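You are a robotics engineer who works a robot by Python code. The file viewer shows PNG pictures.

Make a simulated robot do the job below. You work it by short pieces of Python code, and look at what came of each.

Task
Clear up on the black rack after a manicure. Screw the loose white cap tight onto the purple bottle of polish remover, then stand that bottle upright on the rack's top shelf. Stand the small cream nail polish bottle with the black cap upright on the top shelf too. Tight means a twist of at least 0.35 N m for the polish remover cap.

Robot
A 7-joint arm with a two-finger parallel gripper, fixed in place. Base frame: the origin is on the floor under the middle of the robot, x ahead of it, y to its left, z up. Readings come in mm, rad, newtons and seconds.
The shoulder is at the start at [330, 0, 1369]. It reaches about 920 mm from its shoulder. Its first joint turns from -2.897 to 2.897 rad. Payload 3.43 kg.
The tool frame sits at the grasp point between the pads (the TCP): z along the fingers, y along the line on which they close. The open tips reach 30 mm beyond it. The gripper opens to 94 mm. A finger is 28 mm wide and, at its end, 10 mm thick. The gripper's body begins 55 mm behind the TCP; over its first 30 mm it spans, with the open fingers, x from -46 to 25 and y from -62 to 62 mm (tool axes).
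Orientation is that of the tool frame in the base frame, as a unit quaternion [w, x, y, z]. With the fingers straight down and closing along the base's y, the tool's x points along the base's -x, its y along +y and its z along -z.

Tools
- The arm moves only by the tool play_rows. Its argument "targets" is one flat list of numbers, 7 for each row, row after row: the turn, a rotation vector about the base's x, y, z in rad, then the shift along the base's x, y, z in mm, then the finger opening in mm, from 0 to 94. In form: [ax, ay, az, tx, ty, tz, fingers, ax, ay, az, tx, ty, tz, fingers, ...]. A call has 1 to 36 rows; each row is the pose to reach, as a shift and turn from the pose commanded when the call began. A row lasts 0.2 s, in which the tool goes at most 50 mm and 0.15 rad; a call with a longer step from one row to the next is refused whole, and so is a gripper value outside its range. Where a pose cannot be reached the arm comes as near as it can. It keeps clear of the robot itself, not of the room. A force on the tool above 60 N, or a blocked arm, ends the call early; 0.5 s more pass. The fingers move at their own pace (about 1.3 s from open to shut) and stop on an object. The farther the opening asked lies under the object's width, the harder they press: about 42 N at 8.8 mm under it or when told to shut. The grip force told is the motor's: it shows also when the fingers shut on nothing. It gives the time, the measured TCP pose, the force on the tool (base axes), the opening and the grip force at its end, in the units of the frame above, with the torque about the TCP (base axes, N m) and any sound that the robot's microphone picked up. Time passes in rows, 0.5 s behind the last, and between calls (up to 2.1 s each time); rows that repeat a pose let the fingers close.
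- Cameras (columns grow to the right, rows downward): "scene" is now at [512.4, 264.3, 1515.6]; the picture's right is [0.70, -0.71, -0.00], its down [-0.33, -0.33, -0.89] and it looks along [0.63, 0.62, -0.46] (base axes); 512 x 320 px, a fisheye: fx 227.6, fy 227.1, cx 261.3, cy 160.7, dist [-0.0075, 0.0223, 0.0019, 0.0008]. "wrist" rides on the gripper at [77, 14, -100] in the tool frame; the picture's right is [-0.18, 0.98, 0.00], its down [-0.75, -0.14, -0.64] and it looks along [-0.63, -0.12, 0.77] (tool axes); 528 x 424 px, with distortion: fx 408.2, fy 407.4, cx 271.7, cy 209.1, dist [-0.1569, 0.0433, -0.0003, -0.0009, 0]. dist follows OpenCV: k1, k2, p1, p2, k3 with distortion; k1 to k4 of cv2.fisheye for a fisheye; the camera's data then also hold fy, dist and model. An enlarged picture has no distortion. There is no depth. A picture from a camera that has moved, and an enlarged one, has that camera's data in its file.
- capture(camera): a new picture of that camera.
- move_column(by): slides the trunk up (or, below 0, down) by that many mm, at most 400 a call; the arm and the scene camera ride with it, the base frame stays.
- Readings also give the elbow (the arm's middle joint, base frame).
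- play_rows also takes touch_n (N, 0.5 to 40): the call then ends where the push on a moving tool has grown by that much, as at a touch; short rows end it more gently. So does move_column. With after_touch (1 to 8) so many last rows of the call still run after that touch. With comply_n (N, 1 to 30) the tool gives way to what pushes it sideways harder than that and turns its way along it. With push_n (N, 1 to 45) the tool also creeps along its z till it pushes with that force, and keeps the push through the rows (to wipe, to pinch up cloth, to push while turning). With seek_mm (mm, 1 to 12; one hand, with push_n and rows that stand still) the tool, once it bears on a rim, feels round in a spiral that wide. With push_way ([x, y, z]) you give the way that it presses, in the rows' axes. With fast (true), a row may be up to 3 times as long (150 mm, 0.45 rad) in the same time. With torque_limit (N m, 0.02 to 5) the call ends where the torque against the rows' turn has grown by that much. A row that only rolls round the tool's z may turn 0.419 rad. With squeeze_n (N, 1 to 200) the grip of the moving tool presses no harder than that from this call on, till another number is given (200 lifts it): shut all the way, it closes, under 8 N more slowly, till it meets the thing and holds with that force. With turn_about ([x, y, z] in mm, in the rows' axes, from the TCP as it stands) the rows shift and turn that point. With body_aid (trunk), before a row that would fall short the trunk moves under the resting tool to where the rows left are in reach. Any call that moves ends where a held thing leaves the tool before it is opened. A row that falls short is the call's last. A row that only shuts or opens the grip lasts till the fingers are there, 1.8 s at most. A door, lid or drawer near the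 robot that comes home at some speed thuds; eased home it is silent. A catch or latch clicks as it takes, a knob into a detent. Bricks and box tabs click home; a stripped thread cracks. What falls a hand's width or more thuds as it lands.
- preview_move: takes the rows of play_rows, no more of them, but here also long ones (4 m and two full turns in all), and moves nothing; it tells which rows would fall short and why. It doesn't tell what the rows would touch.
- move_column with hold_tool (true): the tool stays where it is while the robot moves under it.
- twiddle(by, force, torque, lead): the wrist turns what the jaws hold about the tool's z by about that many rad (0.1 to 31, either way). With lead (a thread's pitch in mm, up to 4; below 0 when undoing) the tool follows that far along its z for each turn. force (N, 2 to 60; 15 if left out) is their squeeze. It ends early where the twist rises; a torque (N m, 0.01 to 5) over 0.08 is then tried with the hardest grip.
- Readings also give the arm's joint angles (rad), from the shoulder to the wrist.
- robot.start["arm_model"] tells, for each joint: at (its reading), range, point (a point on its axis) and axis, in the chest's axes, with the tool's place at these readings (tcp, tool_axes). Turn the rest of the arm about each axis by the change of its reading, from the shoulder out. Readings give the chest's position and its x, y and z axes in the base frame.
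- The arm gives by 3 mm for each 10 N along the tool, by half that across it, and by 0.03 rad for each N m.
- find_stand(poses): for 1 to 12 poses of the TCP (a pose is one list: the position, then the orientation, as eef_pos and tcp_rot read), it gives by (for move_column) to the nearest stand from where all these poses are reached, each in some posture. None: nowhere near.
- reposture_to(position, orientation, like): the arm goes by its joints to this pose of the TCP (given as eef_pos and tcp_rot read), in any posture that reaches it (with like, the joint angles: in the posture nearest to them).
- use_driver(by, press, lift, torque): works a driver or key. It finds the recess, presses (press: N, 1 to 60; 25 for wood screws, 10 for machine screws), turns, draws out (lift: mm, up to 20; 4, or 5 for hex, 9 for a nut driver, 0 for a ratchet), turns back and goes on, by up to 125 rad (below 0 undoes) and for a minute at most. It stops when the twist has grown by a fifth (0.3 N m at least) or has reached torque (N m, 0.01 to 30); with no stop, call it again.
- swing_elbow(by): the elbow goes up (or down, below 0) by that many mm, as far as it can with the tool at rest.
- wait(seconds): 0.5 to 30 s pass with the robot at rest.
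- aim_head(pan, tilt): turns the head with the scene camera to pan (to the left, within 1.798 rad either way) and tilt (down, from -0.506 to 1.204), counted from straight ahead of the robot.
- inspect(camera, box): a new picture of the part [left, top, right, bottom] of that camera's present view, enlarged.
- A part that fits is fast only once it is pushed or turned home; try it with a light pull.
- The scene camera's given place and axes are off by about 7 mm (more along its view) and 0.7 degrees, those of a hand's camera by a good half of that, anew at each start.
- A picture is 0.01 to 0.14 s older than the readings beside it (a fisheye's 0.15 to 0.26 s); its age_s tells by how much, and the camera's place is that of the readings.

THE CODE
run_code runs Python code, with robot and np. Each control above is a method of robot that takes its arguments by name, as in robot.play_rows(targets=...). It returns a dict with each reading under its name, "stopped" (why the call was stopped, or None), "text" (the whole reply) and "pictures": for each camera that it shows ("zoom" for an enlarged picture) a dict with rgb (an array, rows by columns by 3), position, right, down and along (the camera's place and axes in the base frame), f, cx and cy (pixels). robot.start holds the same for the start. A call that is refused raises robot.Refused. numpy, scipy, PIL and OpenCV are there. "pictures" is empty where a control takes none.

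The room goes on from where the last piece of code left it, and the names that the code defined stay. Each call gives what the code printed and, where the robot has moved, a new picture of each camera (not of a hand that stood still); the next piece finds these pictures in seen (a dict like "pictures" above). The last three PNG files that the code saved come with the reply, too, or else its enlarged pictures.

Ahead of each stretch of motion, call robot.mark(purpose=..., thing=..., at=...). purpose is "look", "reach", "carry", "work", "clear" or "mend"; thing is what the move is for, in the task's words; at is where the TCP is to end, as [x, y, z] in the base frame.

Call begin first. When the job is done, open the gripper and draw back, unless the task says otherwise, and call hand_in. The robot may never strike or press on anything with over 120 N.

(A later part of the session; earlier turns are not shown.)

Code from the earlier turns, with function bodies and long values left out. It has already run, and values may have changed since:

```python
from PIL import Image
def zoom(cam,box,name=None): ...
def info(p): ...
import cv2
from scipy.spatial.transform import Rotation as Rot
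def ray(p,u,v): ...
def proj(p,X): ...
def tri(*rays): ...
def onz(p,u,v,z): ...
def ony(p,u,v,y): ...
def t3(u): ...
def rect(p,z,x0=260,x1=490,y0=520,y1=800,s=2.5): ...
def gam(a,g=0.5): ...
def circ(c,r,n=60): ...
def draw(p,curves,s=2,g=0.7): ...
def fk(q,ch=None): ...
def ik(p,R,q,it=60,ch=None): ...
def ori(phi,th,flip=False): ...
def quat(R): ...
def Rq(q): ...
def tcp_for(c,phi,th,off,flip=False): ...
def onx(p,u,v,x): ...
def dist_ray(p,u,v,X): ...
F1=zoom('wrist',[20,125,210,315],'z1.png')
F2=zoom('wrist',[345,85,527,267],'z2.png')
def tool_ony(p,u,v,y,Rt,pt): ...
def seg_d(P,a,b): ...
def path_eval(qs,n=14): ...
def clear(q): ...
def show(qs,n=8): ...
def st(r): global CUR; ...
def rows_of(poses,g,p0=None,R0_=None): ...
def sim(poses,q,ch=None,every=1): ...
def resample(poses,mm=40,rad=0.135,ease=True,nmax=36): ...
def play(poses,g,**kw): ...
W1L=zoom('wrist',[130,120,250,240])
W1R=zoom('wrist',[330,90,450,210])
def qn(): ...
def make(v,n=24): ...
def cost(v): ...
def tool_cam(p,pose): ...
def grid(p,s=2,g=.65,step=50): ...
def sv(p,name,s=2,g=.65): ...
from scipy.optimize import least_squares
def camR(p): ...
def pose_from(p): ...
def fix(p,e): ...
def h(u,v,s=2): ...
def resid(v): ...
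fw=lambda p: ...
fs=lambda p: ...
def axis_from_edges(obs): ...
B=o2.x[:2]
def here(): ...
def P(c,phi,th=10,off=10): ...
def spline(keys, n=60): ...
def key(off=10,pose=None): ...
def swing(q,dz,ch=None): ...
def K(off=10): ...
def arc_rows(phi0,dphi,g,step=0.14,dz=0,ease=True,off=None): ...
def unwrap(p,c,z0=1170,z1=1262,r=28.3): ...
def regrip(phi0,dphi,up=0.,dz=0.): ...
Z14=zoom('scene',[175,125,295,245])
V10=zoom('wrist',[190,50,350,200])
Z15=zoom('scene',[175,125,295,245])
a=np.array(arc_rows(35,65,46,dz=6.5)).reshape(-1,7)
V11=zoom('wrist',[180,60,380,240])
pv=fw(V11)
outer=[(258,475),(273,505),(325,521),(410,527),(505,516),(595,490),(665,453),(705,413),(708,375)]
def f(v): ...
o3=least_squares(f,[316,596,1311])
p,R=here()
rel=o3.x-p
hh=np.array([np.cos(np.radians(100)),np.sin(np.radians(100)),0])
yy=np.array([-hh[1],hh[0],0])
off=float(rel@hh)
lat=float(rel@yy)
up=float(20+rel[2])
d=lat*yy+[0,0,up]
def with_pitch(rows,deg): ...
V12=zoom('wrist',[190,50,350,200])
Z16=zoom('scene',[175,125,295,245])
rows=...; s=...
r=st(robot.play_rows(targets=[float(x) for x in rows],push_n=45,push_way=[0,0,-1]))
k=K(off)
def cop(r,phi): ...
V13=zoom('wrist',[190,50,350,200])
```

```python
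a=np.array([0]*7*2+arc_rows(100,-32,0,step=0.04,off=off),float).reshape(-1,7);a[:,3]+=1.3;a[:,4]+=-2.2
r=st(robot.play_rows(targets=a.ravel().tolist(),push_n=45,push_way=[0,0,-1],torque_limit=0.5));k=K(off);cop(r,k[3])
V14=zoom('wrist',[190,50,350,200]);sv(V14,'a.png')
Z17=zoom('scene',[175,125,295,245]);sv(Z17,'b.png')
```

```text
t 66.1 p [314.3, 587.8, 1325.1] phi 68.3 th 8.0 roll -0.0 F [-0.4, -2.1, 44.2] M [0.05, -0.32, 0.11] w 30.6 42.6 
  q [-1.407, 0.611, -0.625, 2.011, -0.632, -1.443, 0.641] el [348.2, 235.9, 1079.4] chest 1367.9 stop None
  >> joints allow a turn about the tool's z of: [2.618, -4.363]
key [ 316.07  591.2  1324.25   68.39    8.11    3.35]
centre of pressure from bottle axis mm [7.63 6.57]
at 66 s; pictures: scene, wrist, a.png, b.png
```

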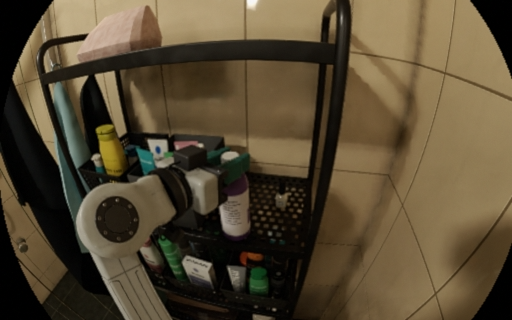

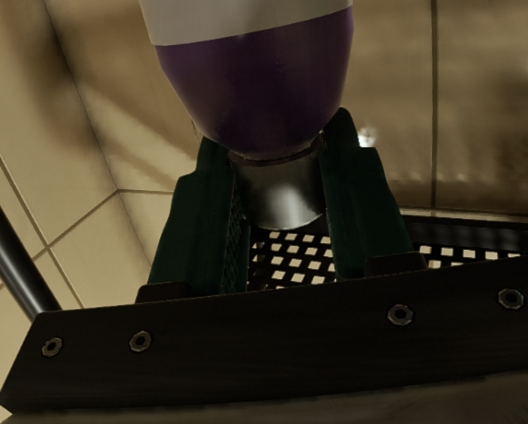

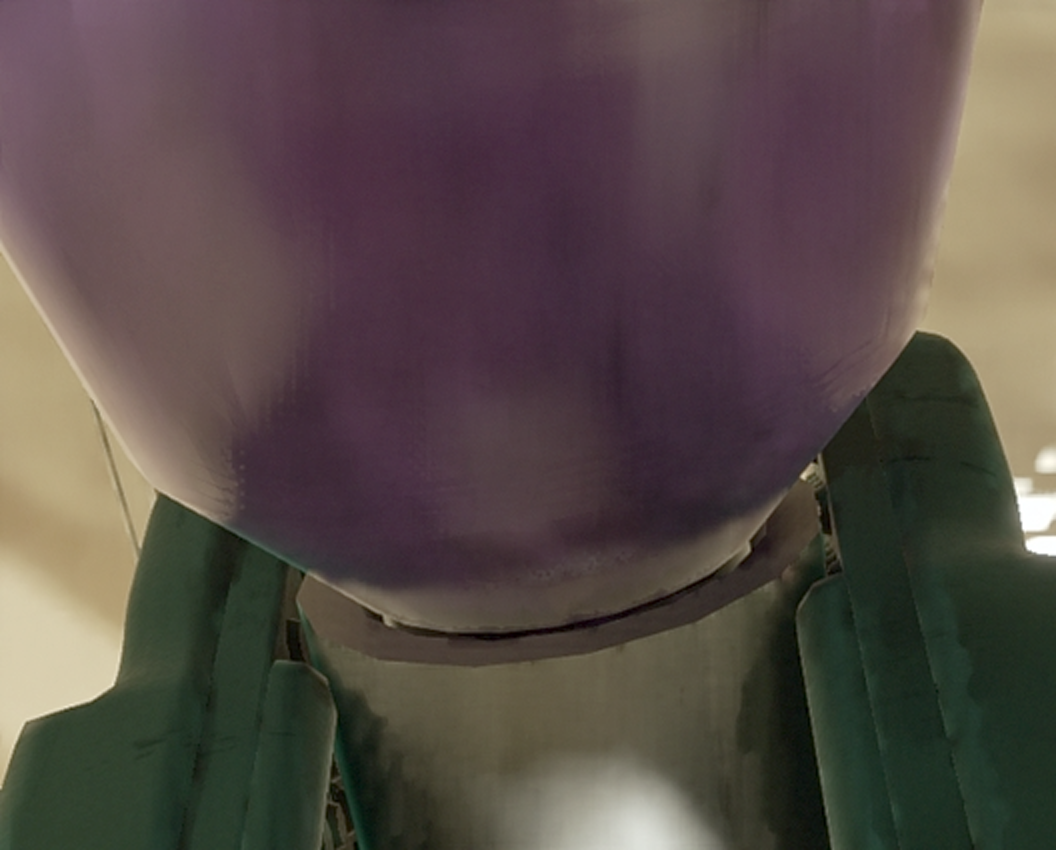

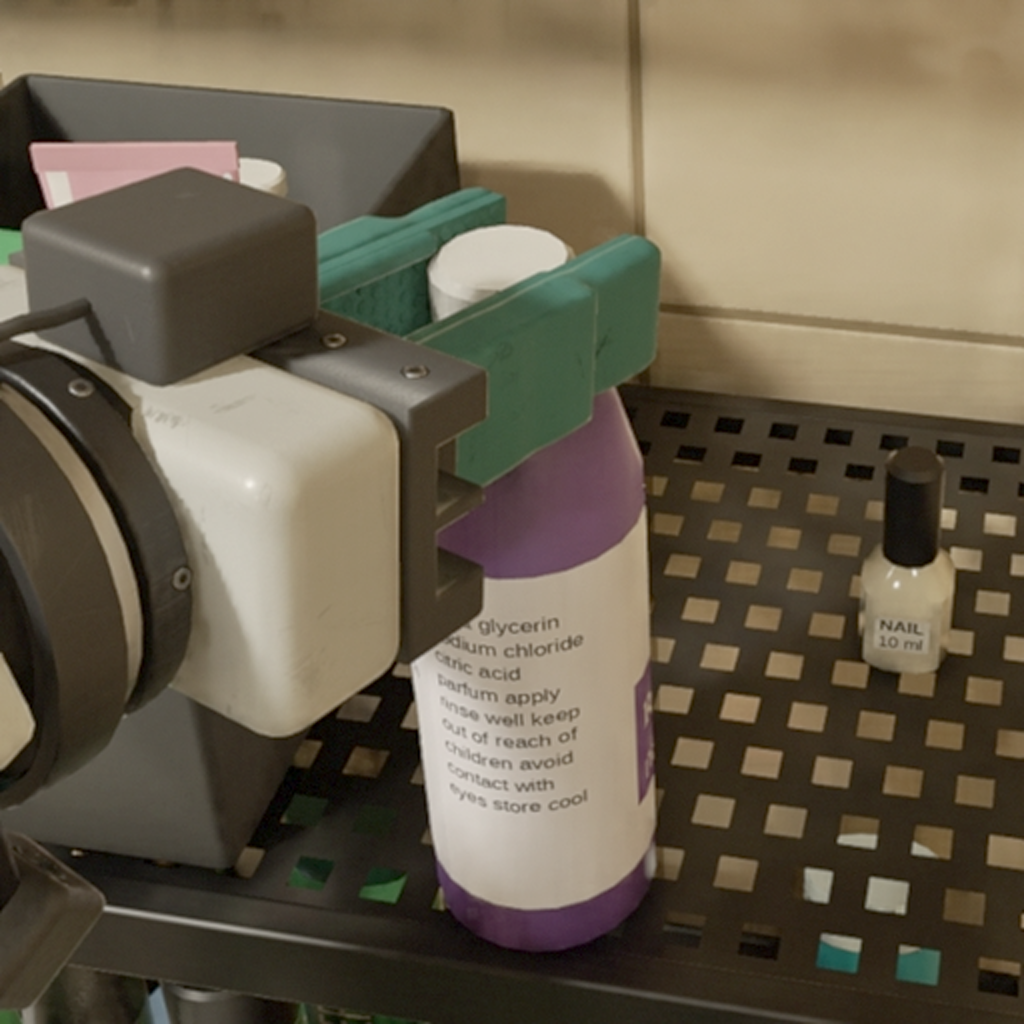

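```python
def unwrap(p,c,z0=1170,z1=1262,r=28.3):
    a=np.radians(np.arange(-150,10,0.5));z=np.arange(z1,z0,-.25);A_,Z_=np.meshgrid(a,z)
    uv=proj(fs(p),np.stack([c[0]+r*np.cos(A_.ravel()),c[1]+r*np.sin(A_.ravel()),Z_.ravel()],1)).astype(np.float32).reshape(*A_.shape,2)
    return cv2.remap(p['rgb'],uv[...,0],uv[...,1],cv2.INTER_LINEAR)
Image.fromarray(np.hstack([unwrap(Z14,B),unwrap(Z15,B+[-1.5,-.5]),unwrap(Z17,B+[0,.5])])).save('a.png')
def enh(p,box,s=3):
    a=p['rgb'][box[1]:box[3],box[0]:box[2]].astype(float);a=np.clip(a/np.percentile(a,97),0,1)**.6*255
    return cv2.resize(a.astype(np.uint8),None,fx=s,fy=s,interpolation=cv2.INTER_CUBIC)
Image.fromarray(np.vstack([enh(p,(120,220,440,350)) for p in (V10,V13,V14)])).save('b.png')
Z18=zoom('scene',[205,135,260,190]);sv(Z18,'c.png')
```

```text
at 66 s; pictures: a.png, b.png, c.png
```

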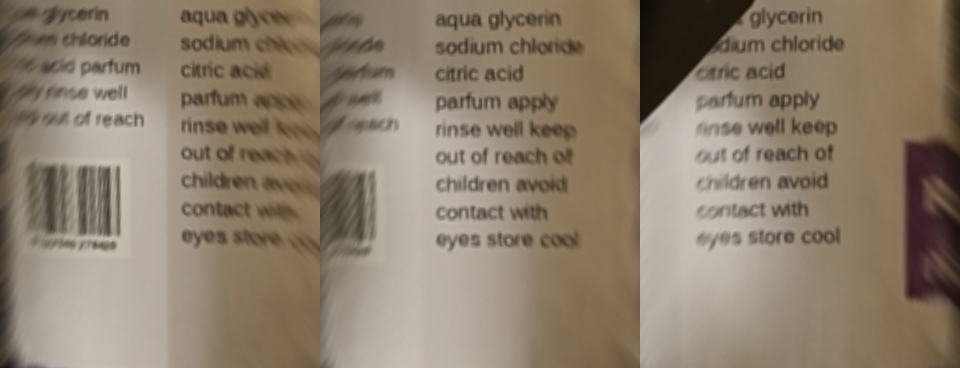

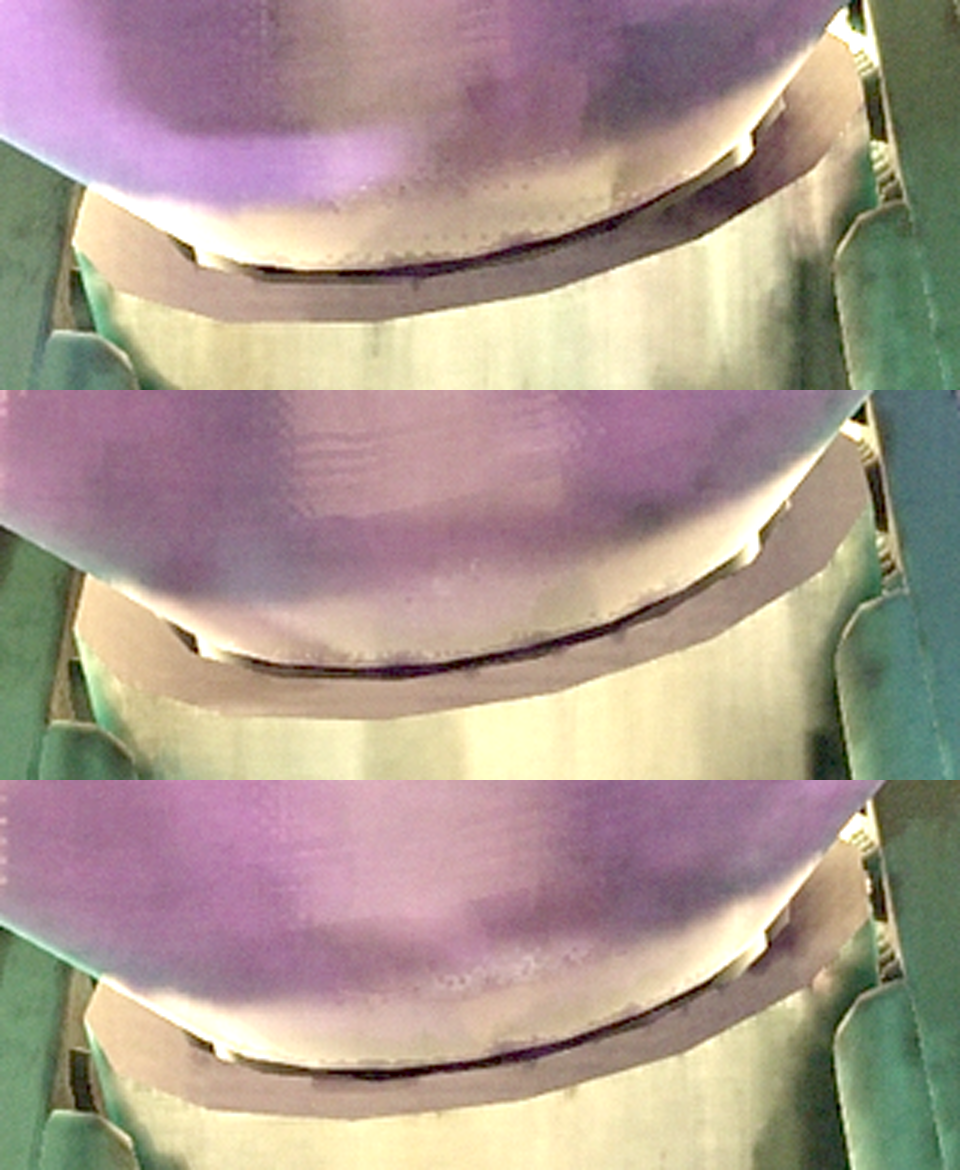

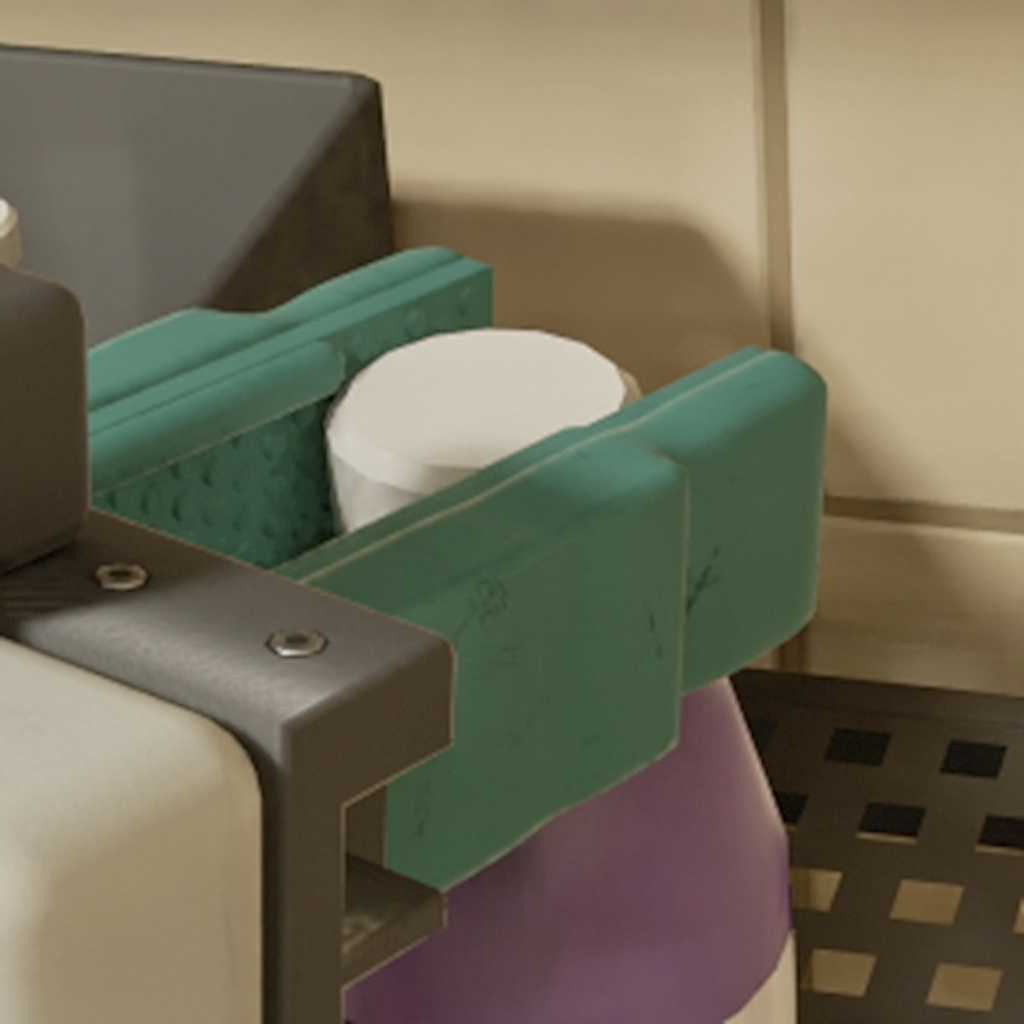

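```python
def capfit(V,pts_):
    pv=fw(V);p,R=pose_from(V)
    def f(v):
        r=[]
        for uv in pts_:
            o,d=ray(pv,*uv);X=o+d*(v[2]-o[2])/d[2];r.append(np.linalg.norm(X-v[:3])-15.6)
        return r
    o3=least_squares(f,p+[0,3,-17]);rel=o3.x-p;z=R[:,2];hh=np.array([z[0],z[1],0])/np.hypot(z[0],z[1])
    ang=[]
    for uv in pts_:
        o,d=ray(pv,*uv);X=o+d*(o3.x[2]-o[2])/d[2]-o3.x;ang.append(np.degrees(np.arctan2(X[1],X[0]))%22.5)
    print('off',rel@hh,'dz',rel[2],o3.fun,np.array(ang))
e=lambda u,v,k:((u+.5)/3-.5+120,(v-390*k+.5)/3-.5+220)
capfit(V14,[e(u,v,2) for u,v in [(85,1019),(110,1071),(205,1107),(350,1120),(522,1102),(682,1058),(806,992),(873,918),(868,848)]])
capfit(V13,[e(u,v,1) for u,v in [(76,628),(115,680),(225,715),(385,719),(555,694),(710,642),(820,572),(870,500),(855,440)]])
for i in range(3):
    r=robot.wait(seconds=0.5);print(r['ft_force'],r['wrist_torque'],r['eef_pos'])
```

```text
off 7.920474104372686 dz -15.246841081607727 [ 0.01  0.15 -0.14 -0.13 -0.    0.16  0.04 -0.05 -0.04] [15.37 17.58 17.87 17.19 16.79 17.64 17.82 16.72 13.62]
off 7.729989246682886 dz -15.835536864966116 [-0.09  0.07  0.03 -0.05  0.05  0.05 -0.11 -0.05  0.09] [19.58 20.92 20.24 19.49 19.86 20.24 19.8  18.92 18.87]
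[-0.4, -2.0, 44.1] [0.06, -0.37, 0.11] [314.3, 587.9, 1325.1]
[-0.2, -1.8, 45.2] [0.05, -0.4, 0.11] [314.3, 587.9, 1325.1]
[-0.9, -1.7, 45.0] [0.01, -0.29, 0.04] [314.2, 587.8, 1325.1]
at 68 s; pictures: scene, wrist
```

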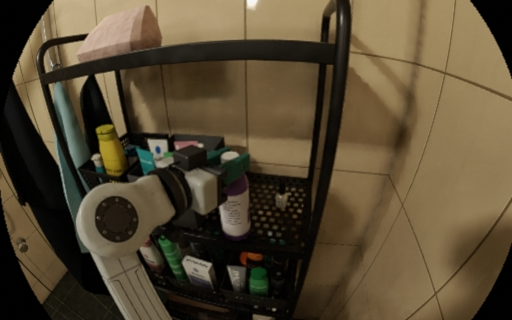

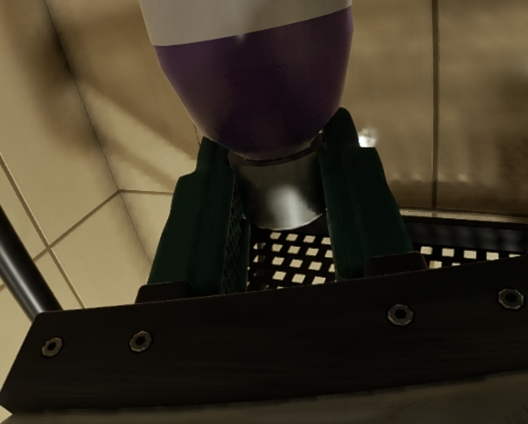

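```python
capfit(V10,[e(u,v,0) for u,v in [(73,241),(113,291),(222,321),(378,321),(550,291),(705,237),(812,169),(862,100),(852,48)]])
capfit(V11,[h(*uv) for uv in [(258,475),(273,505),(325,521),(410,527),(505,516),(595,490),(665,453),(705,413),(708,375)]])
V15=zoom('wrist',[190,50,350,200])
Image.fromarray(np.vstack([enh(p,(120,220,440,350)) for p in (V12,V14,V15)])).save('b.png')
V16=zoom('wrist',[205,120,293,208]);V17=zoom('wrist',[275,105,363,193])
Image.fromarray(np.hstack([enh(V16,(0,0,400,424),2),enh(V17,(100,0,500,424),2)])).save('a.png')
```

```text
off 7.982986410892924 dz -15.91963156414704 [-0.09  0.08  0.04 -0.02 -0.01  0.04 -0.07 -0.02  0.06] [0.17 0.97 0.55 0.21 0.13 0.34 0.56 0.25 2.65]
off 3.353978828954633 dz -16.141657625251128 [-0.18  0.19 -0.09  0.02  0.14  0.06 -0.21 -0.17  0.22] [22.    0.3   2.7   1.79  2.61  3.75  3.7   2.5  22.28]
at 68 s; pictures: b.png, a.png
```

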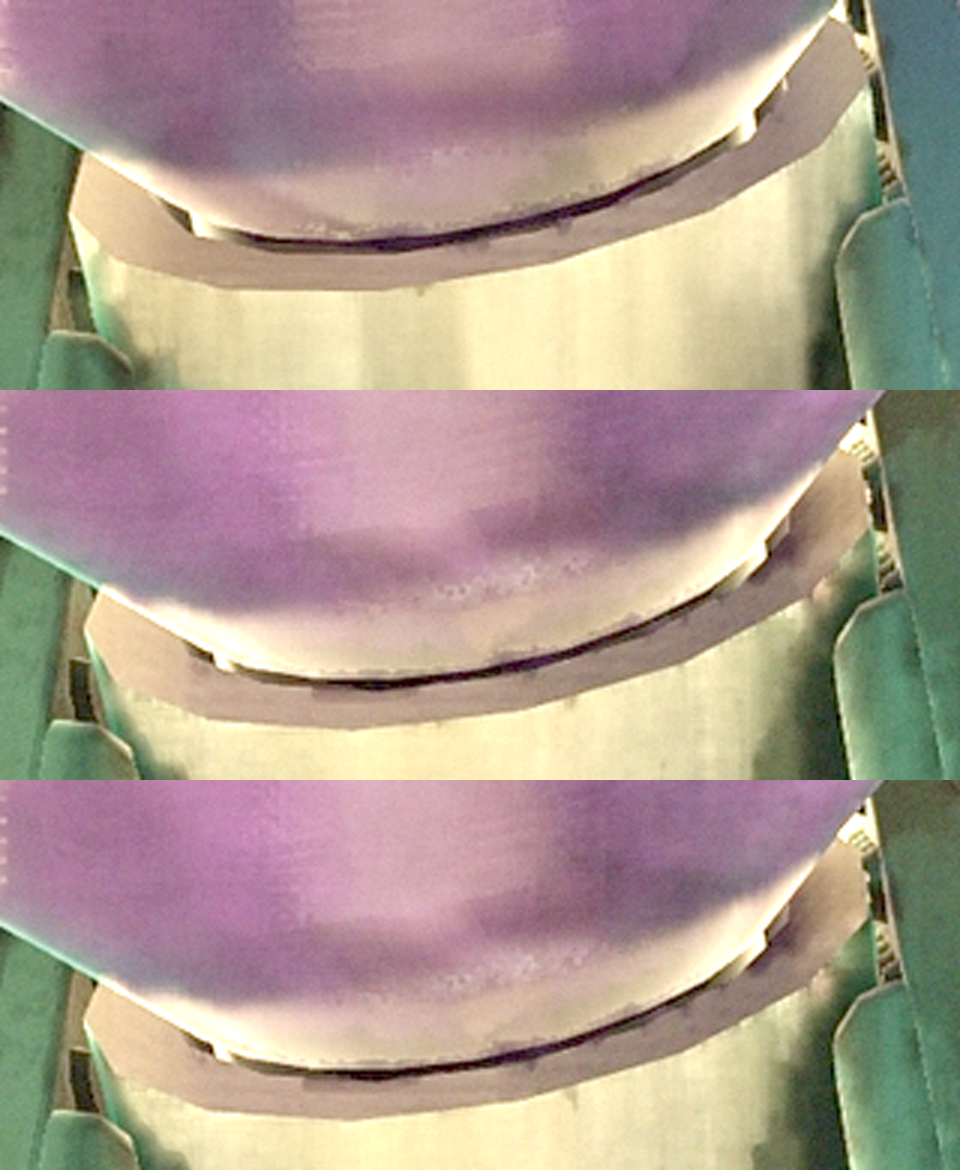

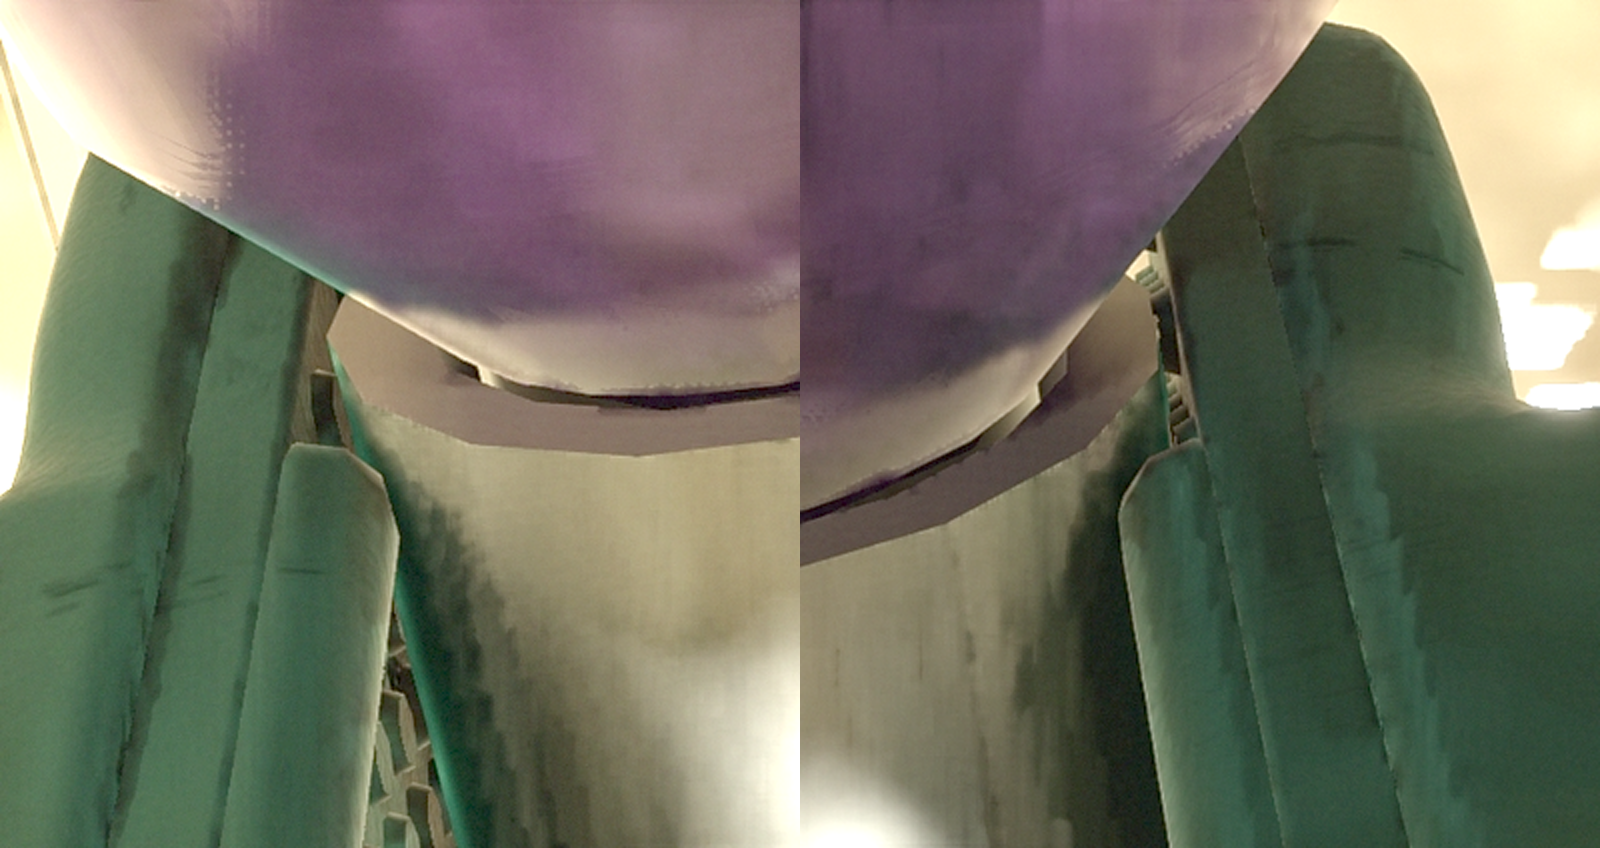

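```python
off=7.9
rows=arc_rows(68,-30,0,step=0.105,off=off,ease=False)
r=st(robot.play_rows(targets=rows,push_n=45,push_way=[0,0,-1],torque_limit=0.31));k=K(off);cop(r,k[3])
V18=zoom('wrist',[190,50,350,200])
Z19=zoom('scene',[175,125,295,245]);sv(Z19,'c.png')
Image.fromarray(np.vstack([enh(p,(120,220,440,350)) for p in (V15,V18)])).save('b.png')
Image.fromarray(np.hstack([unwrap(Z17,B+[0,.5]),unwrap(Z19,B+[0,.5])])).save('a.png')
```

```text
t 68.8 p [312.8, 588.8, 1324.2] phi 57.5 th 7.7 roll 0.7 F [0.1, -1.7, 0.4] M [-0.07, -0.05, 0.02] w 29.7 42.2 
  q [-1.47, 0.665, -0.628, 1.885, -0.806, -1.548, 0.77] el [332.9, 254.1, 1093.0] chest 1368.1 stop stopped in row 3: the torque grew by the amount asked; the commanded pose is now the measured one
  >> joints allow a turn about the tool's z of: [2.443, -4.712]
  >> stopped in row 3: the torque grew by the amount asked; the commanded pose is now the measured one
key [ 316.33  596.6  1324.26   57.42    7.69    7.9 ]
centre of pressure from bottle axis mm [ 75.75 583.34]
at 69 s; pictures: scene, wrist, c.png, b.png, a.png
```

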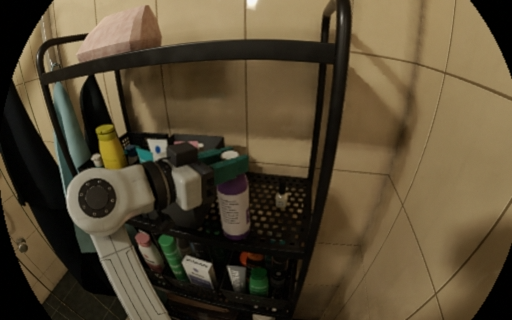

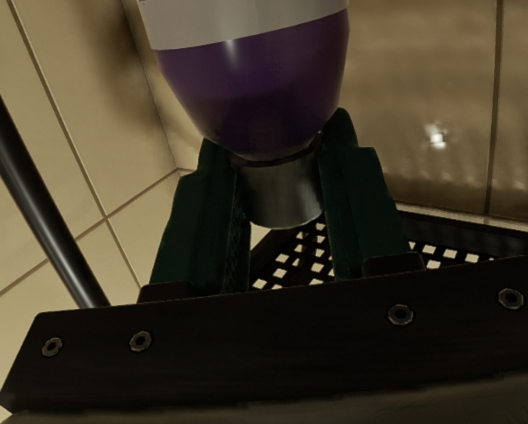

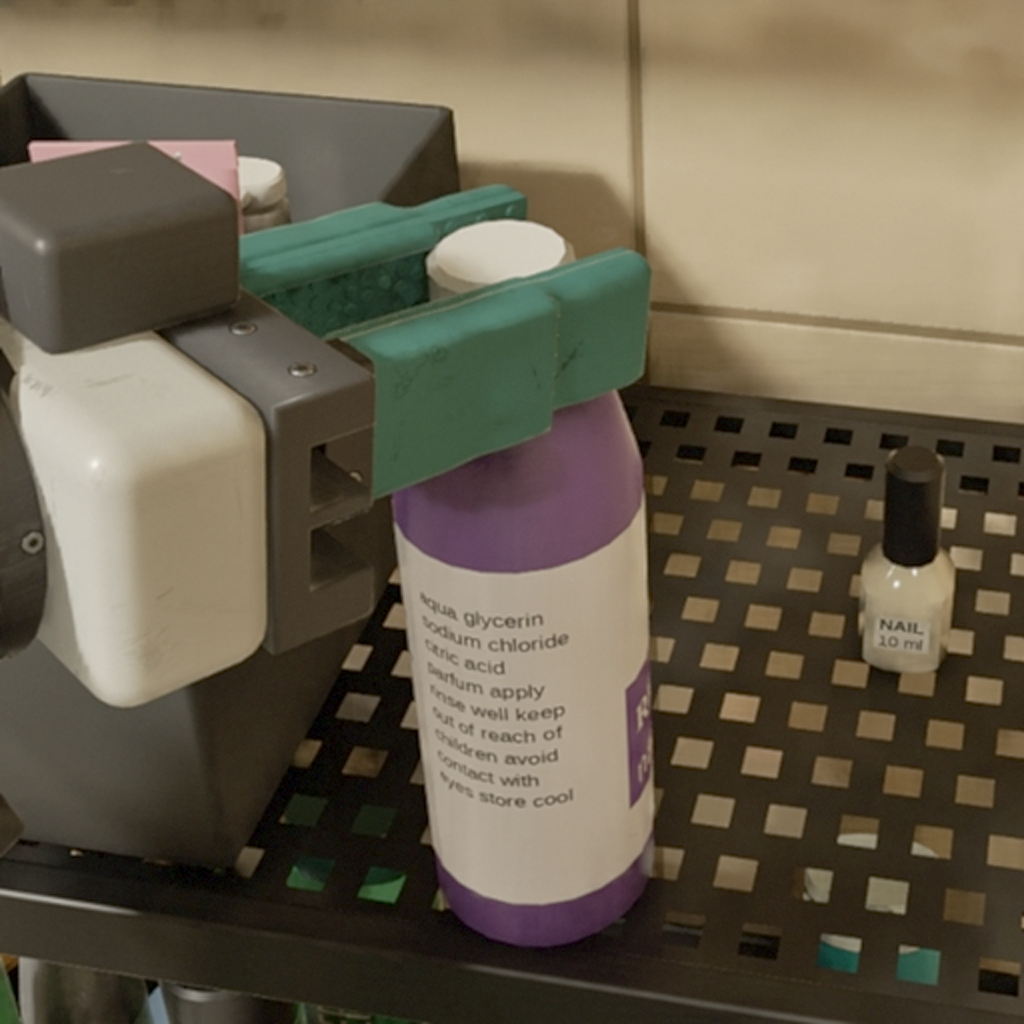

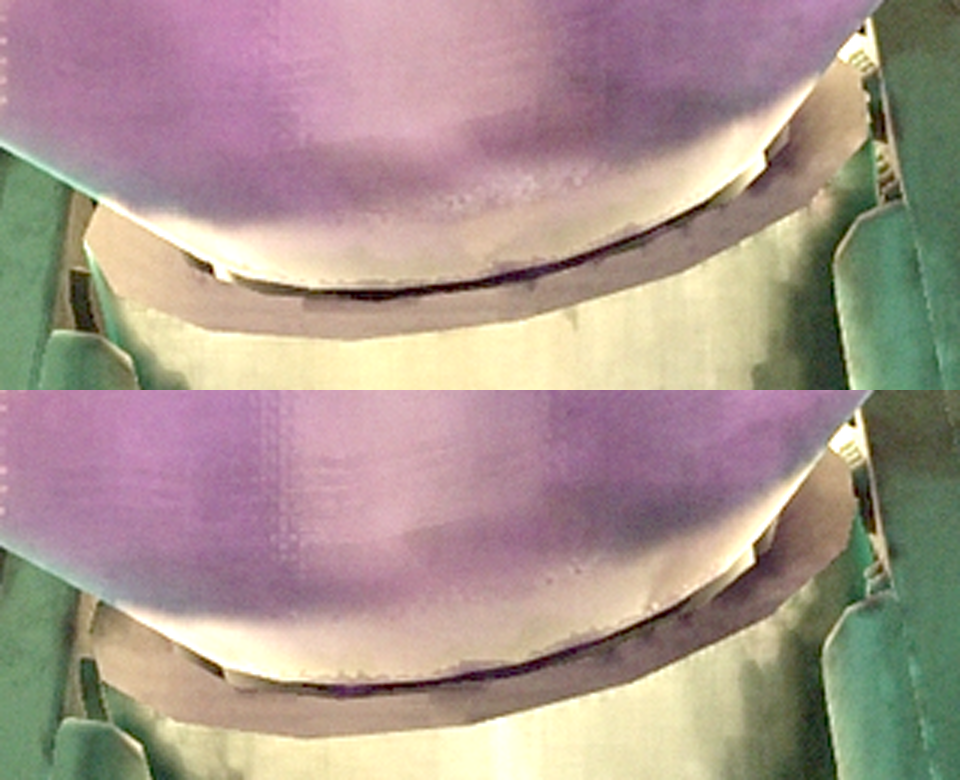

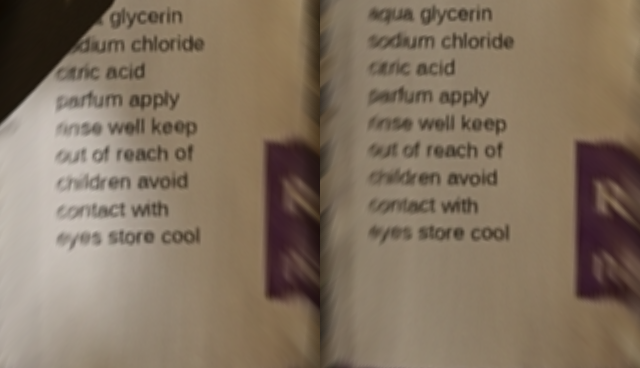

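```python
capfit(V18,[e(u,v,1) for u,v in [(88,632),(102,683),(180,721),(312,738),(470,724),(632,683),(763,620),(838,549),(857,480)]])
yy=np.array([-np.sin(np.radians(57.5)),np.cos(np.radians(57.5)),0]);hh=np.array([yy[1],-yy[0],0])
rows=[]
for s in (.35,.7,1,1,1,1): rows+=[*(yy*np.radians(3.0)*s-hh*np.radians(0.6)*s),0,0,0,0]
r=st(robot.play_rows(targets=[float(x) for x in rows],push_n=45,push_way=[0,0,-1]));k=K(off);cop(r,k[3])
V19=zoom('wrist',[190,50,350,200])
Image.fromarray(np.vstack([enh(p,(120,220,440,350)) for p in (V18,V19)])).save('b.png')
```

```text
off 11.248212637268445 dz -13.615815083653843 [-0.1   0.15 -0.03 -0.03 -0.05  0.07  0.04 -0.12  0.06] [ 6.6   9.69 10.86 10.4  10.86 11.06 11.25 11.17  9.87]
t 70.2 p [313.1, 588.0, 1324.4] phi 57.6 th 8.1 roll 0.7 F [1.5, 5.4, 45.9] M [0.32, -0.37, -0.01] w 29.7 41.7 
  q [-1.471, 0.661, -0.625, 1.888, -0.801, -1.552, 0.764] el [331.2, 253.3, 1094.9] chest 1368.2 stop None
  >> mean force: [1.49, 5.5, 45.82]
  >> joints allow a turn about the tool's z of: [2.443, -4.712]
key [ 316.97  595.78 1324.48   57.56    8.2     7.9 ]
centre of pressure from bottle axis mm [ -2.02 -21.29]
at 70 s; pictures: scene, wrist, b.png
```

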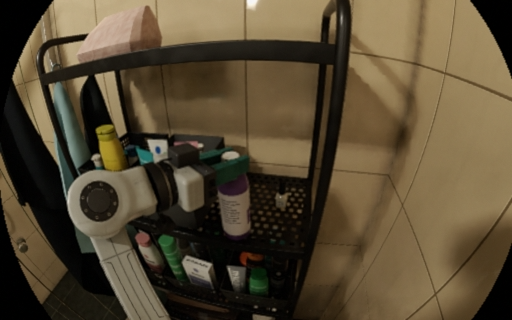

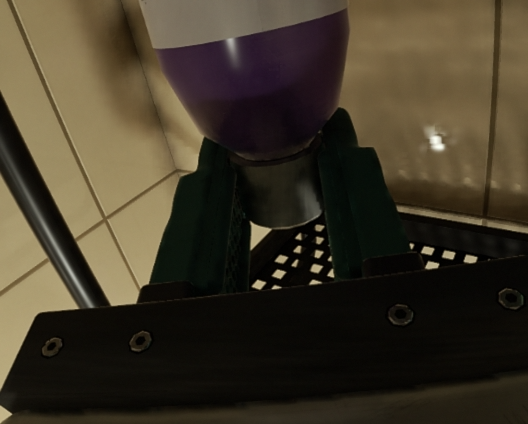

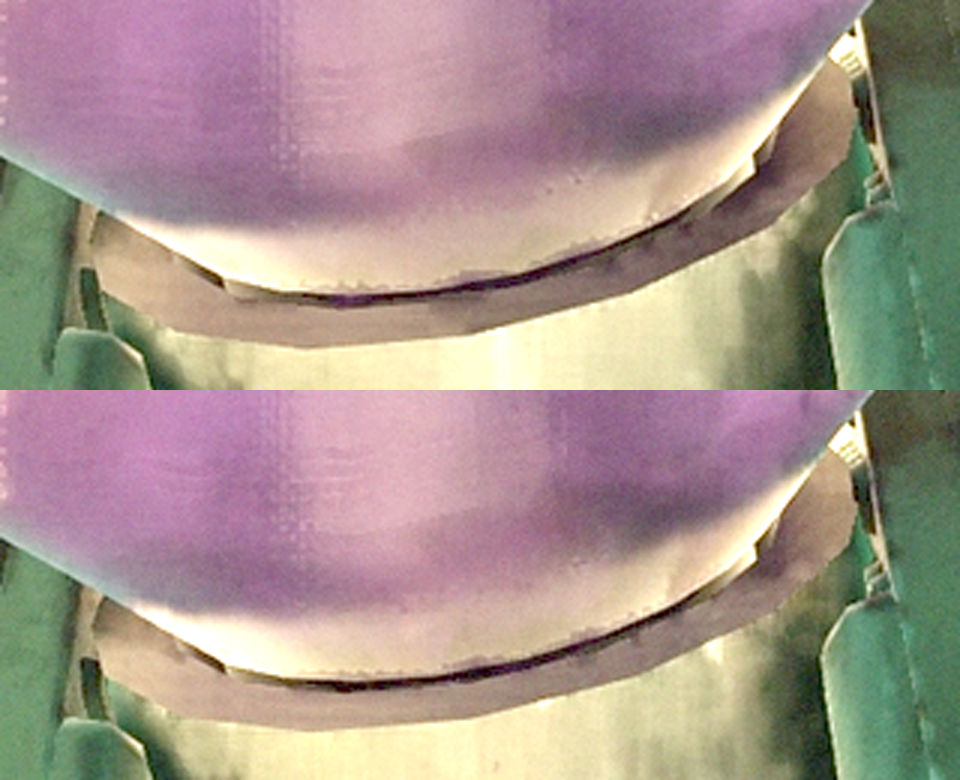

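```python
robot.mark(purpose="mend",thing="white cap",at=[316,586,1330])
rows=[]
for s in (.35,.7,1,1,1): rows+=[*(-yy*np.radians(2.8)*s+hh*np.radians(0.4)*s),0,1.0*s,0,0]
r=st(robot.play_rows(targets=[float(x) for x in rows],push_n=1,push_way=[0,0,-1]));k=K(11.5)
assert r['ft_force'][2]<8
leg=resample(spline([k,[k[0],k[1],k[2]+6.5,88,10,13.5]]),rad=.13)
p0,R0_=here()
r=st(robot.play_rows(targets=[0,0,0,0,0,1,46]+rows_of(leg,46,p0,R0_)));k=K(13.5)
V20=zoom('wrist',[190,50,350,200]);sv(V20,'a.png',g=.5)
```

```text
t 71.4 p [311.6, 591.2, 1325.0] phi 57.6 th 8.1 roll 0.7 F [-0.9, -0.3, 0.1] M [-0.14, 0.05, -0.02] w 29.7 41.9 
  q [-1.473, 0.668, -0.625, 1.883, -0.796, -1.555, 0.766] el [334.5, 254.9, 1096.5] chest 1368.2 stop None
  >> mean force: [-0.08, -0.76, 0.24]
  >> joints allow a turn about the tool's z of: [2.443, -4.538]
key [ 317.4   600.39 1324.53   57.61    8.38   11.5 ]
t 73.6 p [317.1, 587.6, 1330.2] phi 87.9 th 9.4 roll -0.2 F [0.3, -0.5, 0.3] M [0.02, -0.02, 0.01] w 45.5 0.1 
  q [-1.286, 0.581, -0.593, 2.182, -0.201, -1.354, 0.398] el [373.5, 226.4, 1075.6] chest 1368.4 stop None
  >> joints allow a turn about the tool's z of: [4.887, -4.189]
key [ 316.22  600.87 1330.35   87.91    9.42   13.5 ]
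at 74 s; pictures: scene, wrist, a.png
```

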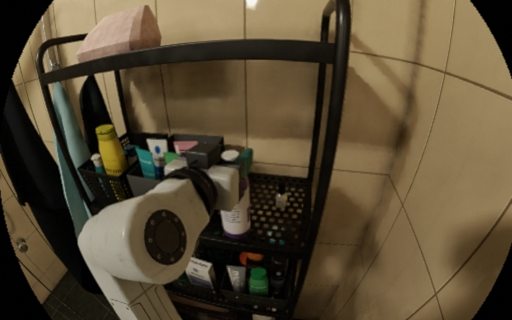

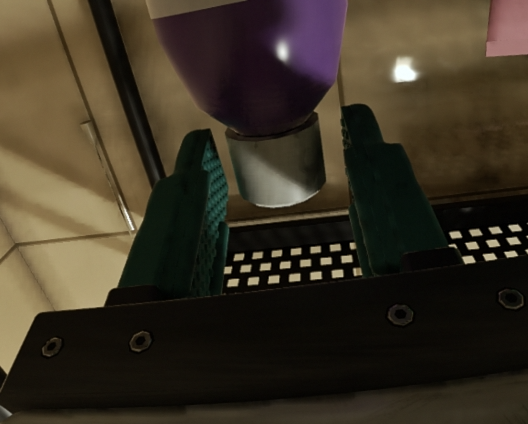

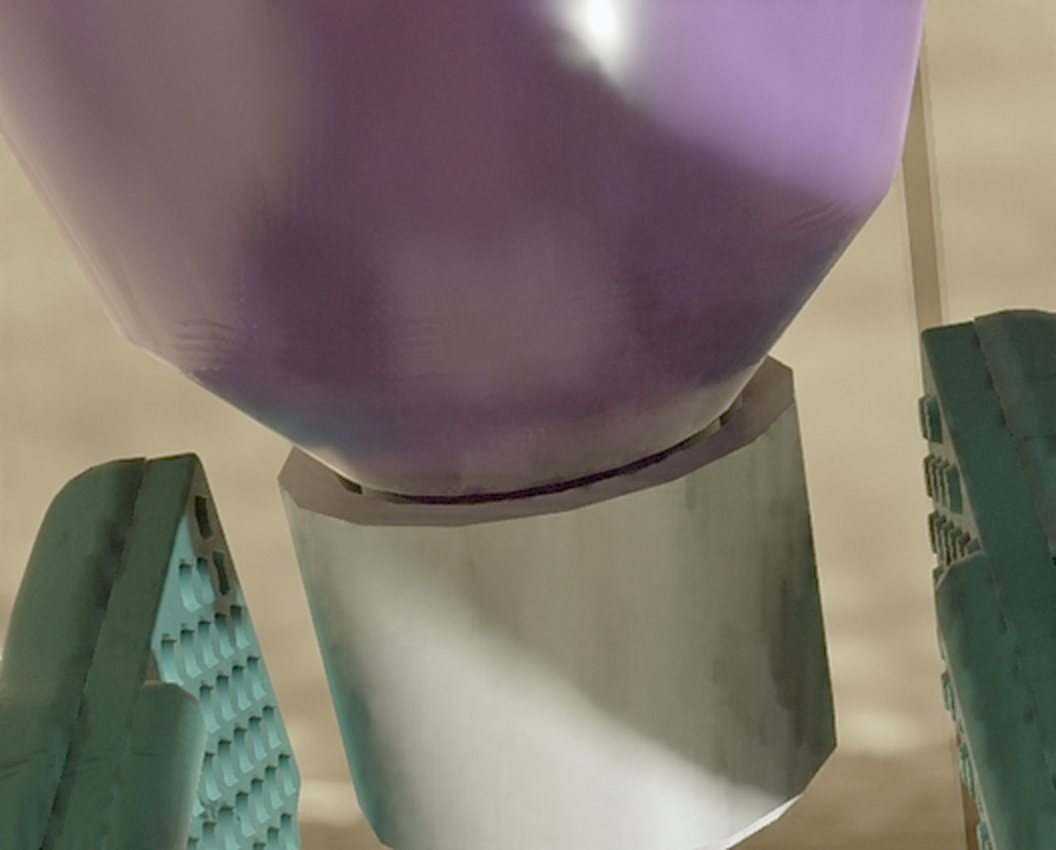

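```python
capfit(V20,[h(*uv) for uv in [(278,480),(298,507),(360,523),(452,526),(558,514),(660,486),(738,448),(785,406),(792,370)]])
Z20=zoom('scene',[175,125,295,245])
robot.mark(purpose="work",thing="white cap",at=[309,590,1330])
r=st(robot.play_rows(targets=[0,0,0,0,0,0,0]*2))
yy=np.array([-np.sin(np.radians(88)),np.cos(np.radians(88)),0]);hh=np.array([yy[1],-yy[0],0]);off=13.5
rows=[]
for s in (.35,.7,1,1,1,1): rows+=[*(yy*np.radians(3.0)*s),*(hh*5*s),0]
r=st(robot.play_rows(targets=[float(x) for x in rows],push_n=45,push_way=[0,0,-1]));k=K(off);cop(r,k[3])
V21=zoom('wrist',[190,50,350,200]);sv(V21,'a.png',g=.5)
```

```text
off -130.48769116267343 dz -62.54237990481215 [0. 0. 0. 0. 0. 0. 0. 0. 0.] [15.6 15.6 15.6 15.6 15.6 15.6 15.6 15.6 15.6]
t 74.7 p [317.5, 587.8, 1330.1] phi 88.0 th 9.4 roll -0.2 F [0.1, 0.6, 2.2] M [-0.02, 0.0, 0.02] w 30.5 42.2 
  q [-1.285, 0.581, -0.593, 2.182, -0.197, -1.353, 0.398] el [373.6, 225.8, 1076.2] chest 1368.4 stop None
  >> mean force: [0.04, -0.19, 0.41]
  >> joints allow a turn about the tool's z of: [4.887, -4.189]
t 76.2 p [317.5, 588.7, 1327.3] phi 88.2 th 10.0 roll -0.0 F [1.1, -2.2, 37.1] M [0.44, -0.02, 0.31] w 30.5 42.1 
  q [-1.283, 0.576, -0.592, 2.176, -0.19, -1.353, 0.396] el [374.1, 223.0, 1072.6] chest 1369.2 stop None
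  >> mean force: [0.12, -1.24, 39.74]
  >> joints allow a turn about the tool's z of: [4.887, -4.189]
key [ 319.85  601.41 1328.08   88.08   10.01   13.5 ]
centre of pressure from bottle axis mm [-0.49  3.2 ]
at 76 s; pictures: scene, wrist, a.png
```

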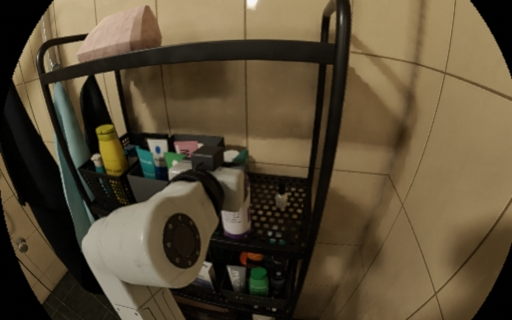

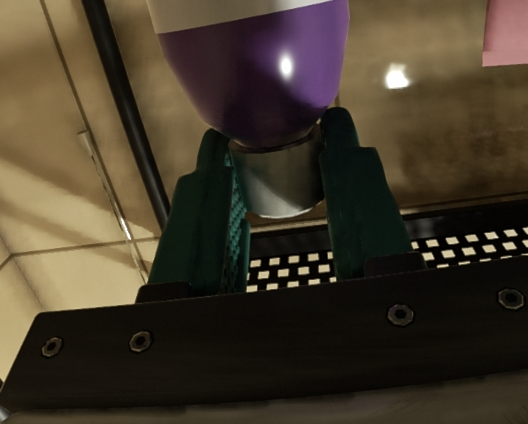

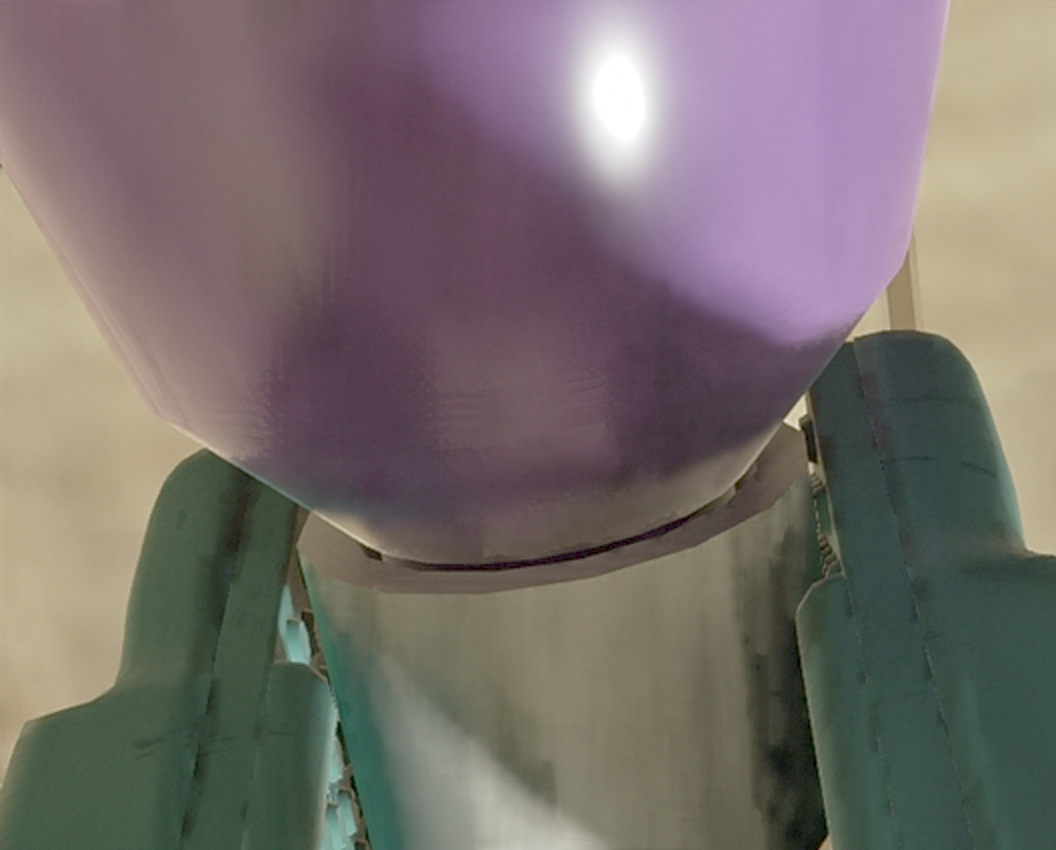

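```python
def capfit(V,pts_,guess=12):
    pv=fw(V);p,R=pose_from(V);z=R[:,2];hh=np.array([z[0],z[1],0])/np.hypot(z[0],z[1])
    def f(v):
        a=np.radians(v[3]+22.5*sg*np.arange(len(pts_)));X=v[:3]+15.6*np.stack([np.cos(a),np.sin(a),0*a],1)
        return (proj(pv,X)-np.array(pts_)).ravel()
    best=None;sg=-1
    for a0 in (-45,0,45):
        o=least_squares(f,[*(p+hh*guess+[0,0,-17]),np.degrees(np.arctan2(hh[1],hh[0]))-90+a0])
        if best is None or o.cost<best.cost:best=o
    rel=best.x[:3]-p;print('off %.1f lat %.1f dz %.1f ang %.1f'%(rel@hh,rel@[-hh[1],hh[0],0],rel[2],best.x[3]%22.5),'abs',best.x[:3],'rms',np.sqrt(np.mean(best.fun**2)).round(2));return best.x
capfit(V10,[e(u,v,0) for u,v in [(73,241),(113,291),(222,321),(378,321),(550,291),(705,237),(812,169),(862,100),(852,48)]])
capfit(V13,[e(u,v,1) for u,v in [(76,628),(115,680),(225,715),(385,719),(555,694),(710,642),(820,572),(870,500),(855,440)]])
capfit(V14,[e(u,v,2) for u,v in [(85,1019),(110,1071),(205,1107),(350,1120),(522,1102),(682,1058),(806,992),(873,918),(868,848)]])
capfit(V18,[e(u,v,1) for u,v in [(88,632),(102,683),(180,721),(312,738),(470,724),(632,683),(763,620),(838,549),(857,480)]])
capfit(V20,[h(*uv) for uv in [(278,480),(298,507),(360,523),(452,526),(558,514),(660,486),(738,448),(785,406),(792,370)]])
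capfit(V21,[h(*uv) for uv in [(297,545),(315,572),(378,590),(468,594),(575,581),(678,551),(757,512),(803,472),(808,436)]])
def fray(p,w,sg,uv):
    t,R=pose_from(p);o,d=ray(fw(p),*uv);o=R.T@(o-t);d=R.T@d;o[1]=sg*o[1]-w/2;d[1]*=sg;return o,d
print('near rib outer end',tri(fray(F1,94,-1,(308,128)),fray(W1L,56.1,-1,(249,187)),fray(W1R,56.1,1,(184,198)),fray(F2,94,1,(241,124))))
print('near rib crest end',tri(fray(F1,94,-1,(332,142)),fray(W1L,56.1,-1,(288,208)),fray(W1R,56.1,1,(155,218)),fray(F2,94,1,(222,140)),fray(V16,30.6,-1,h(384,485))))
print('far rib inner end',tri(fray(F1,94,-1,(361,234)),fray(W1L,56.1,-1,(319,367)),fray(F2,94,1,(226,253))))
print('far rib crest end',tri(fray(F1,94,-1,(381,243)),fray(W1L,56.1,-1,(352,385)),fray(W1R,56.1,1,(165,407)),fray(F2,94,1,(214,265))))
sv(W1L,'a.png');sv(F2,'b.png')
```

```text
off 7.9 lat 0.1 dz -16.0 ang 0.6 abs [ 315.72  596.17 1309.97] rms 0.69
off 7.6 lat -0.1 dz -15.9 ang 19.8 abs [ 317.28  595.2  1310.13] rms 0.66
off 7.9 lat 0.3 dz -15.3 ang 16.6 abs [ 317.5   595.56 1308.99] rms 0.93
off 11.5 lat -0.4 dz -13.4 ang 10.3 abs [ 318.58  599.48 1310.83] rms 0.89
off 15.7 lat -0.6 dz -20.0 ang 13.5 abs [ 316.94  603.08 1310.37] rms 1.37
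off 13.8 lat -0.1 dz -16.6 ang 13.7 abs [ 319.98  601.71 1311.45] rms 1.14
near rib outer end (array([13.5,  1. ,  2.9]), [0.1, 0.0, 0.0, 0.2])
near rib crest end (array([10.9, -1.6,  3.2]), [0.8, 0.5, 0.6, 0.6, 0.3])
far rib inner end (array([-7.3,  0. ,  1.1]), [0.2, 0.2, 0.3])
far rib crest end (array([-11.7,  -1.3,   3.5]), [0.5, 0.7, 0.6, 0.6])
at 76 s; pictures: a.png, b.png
```

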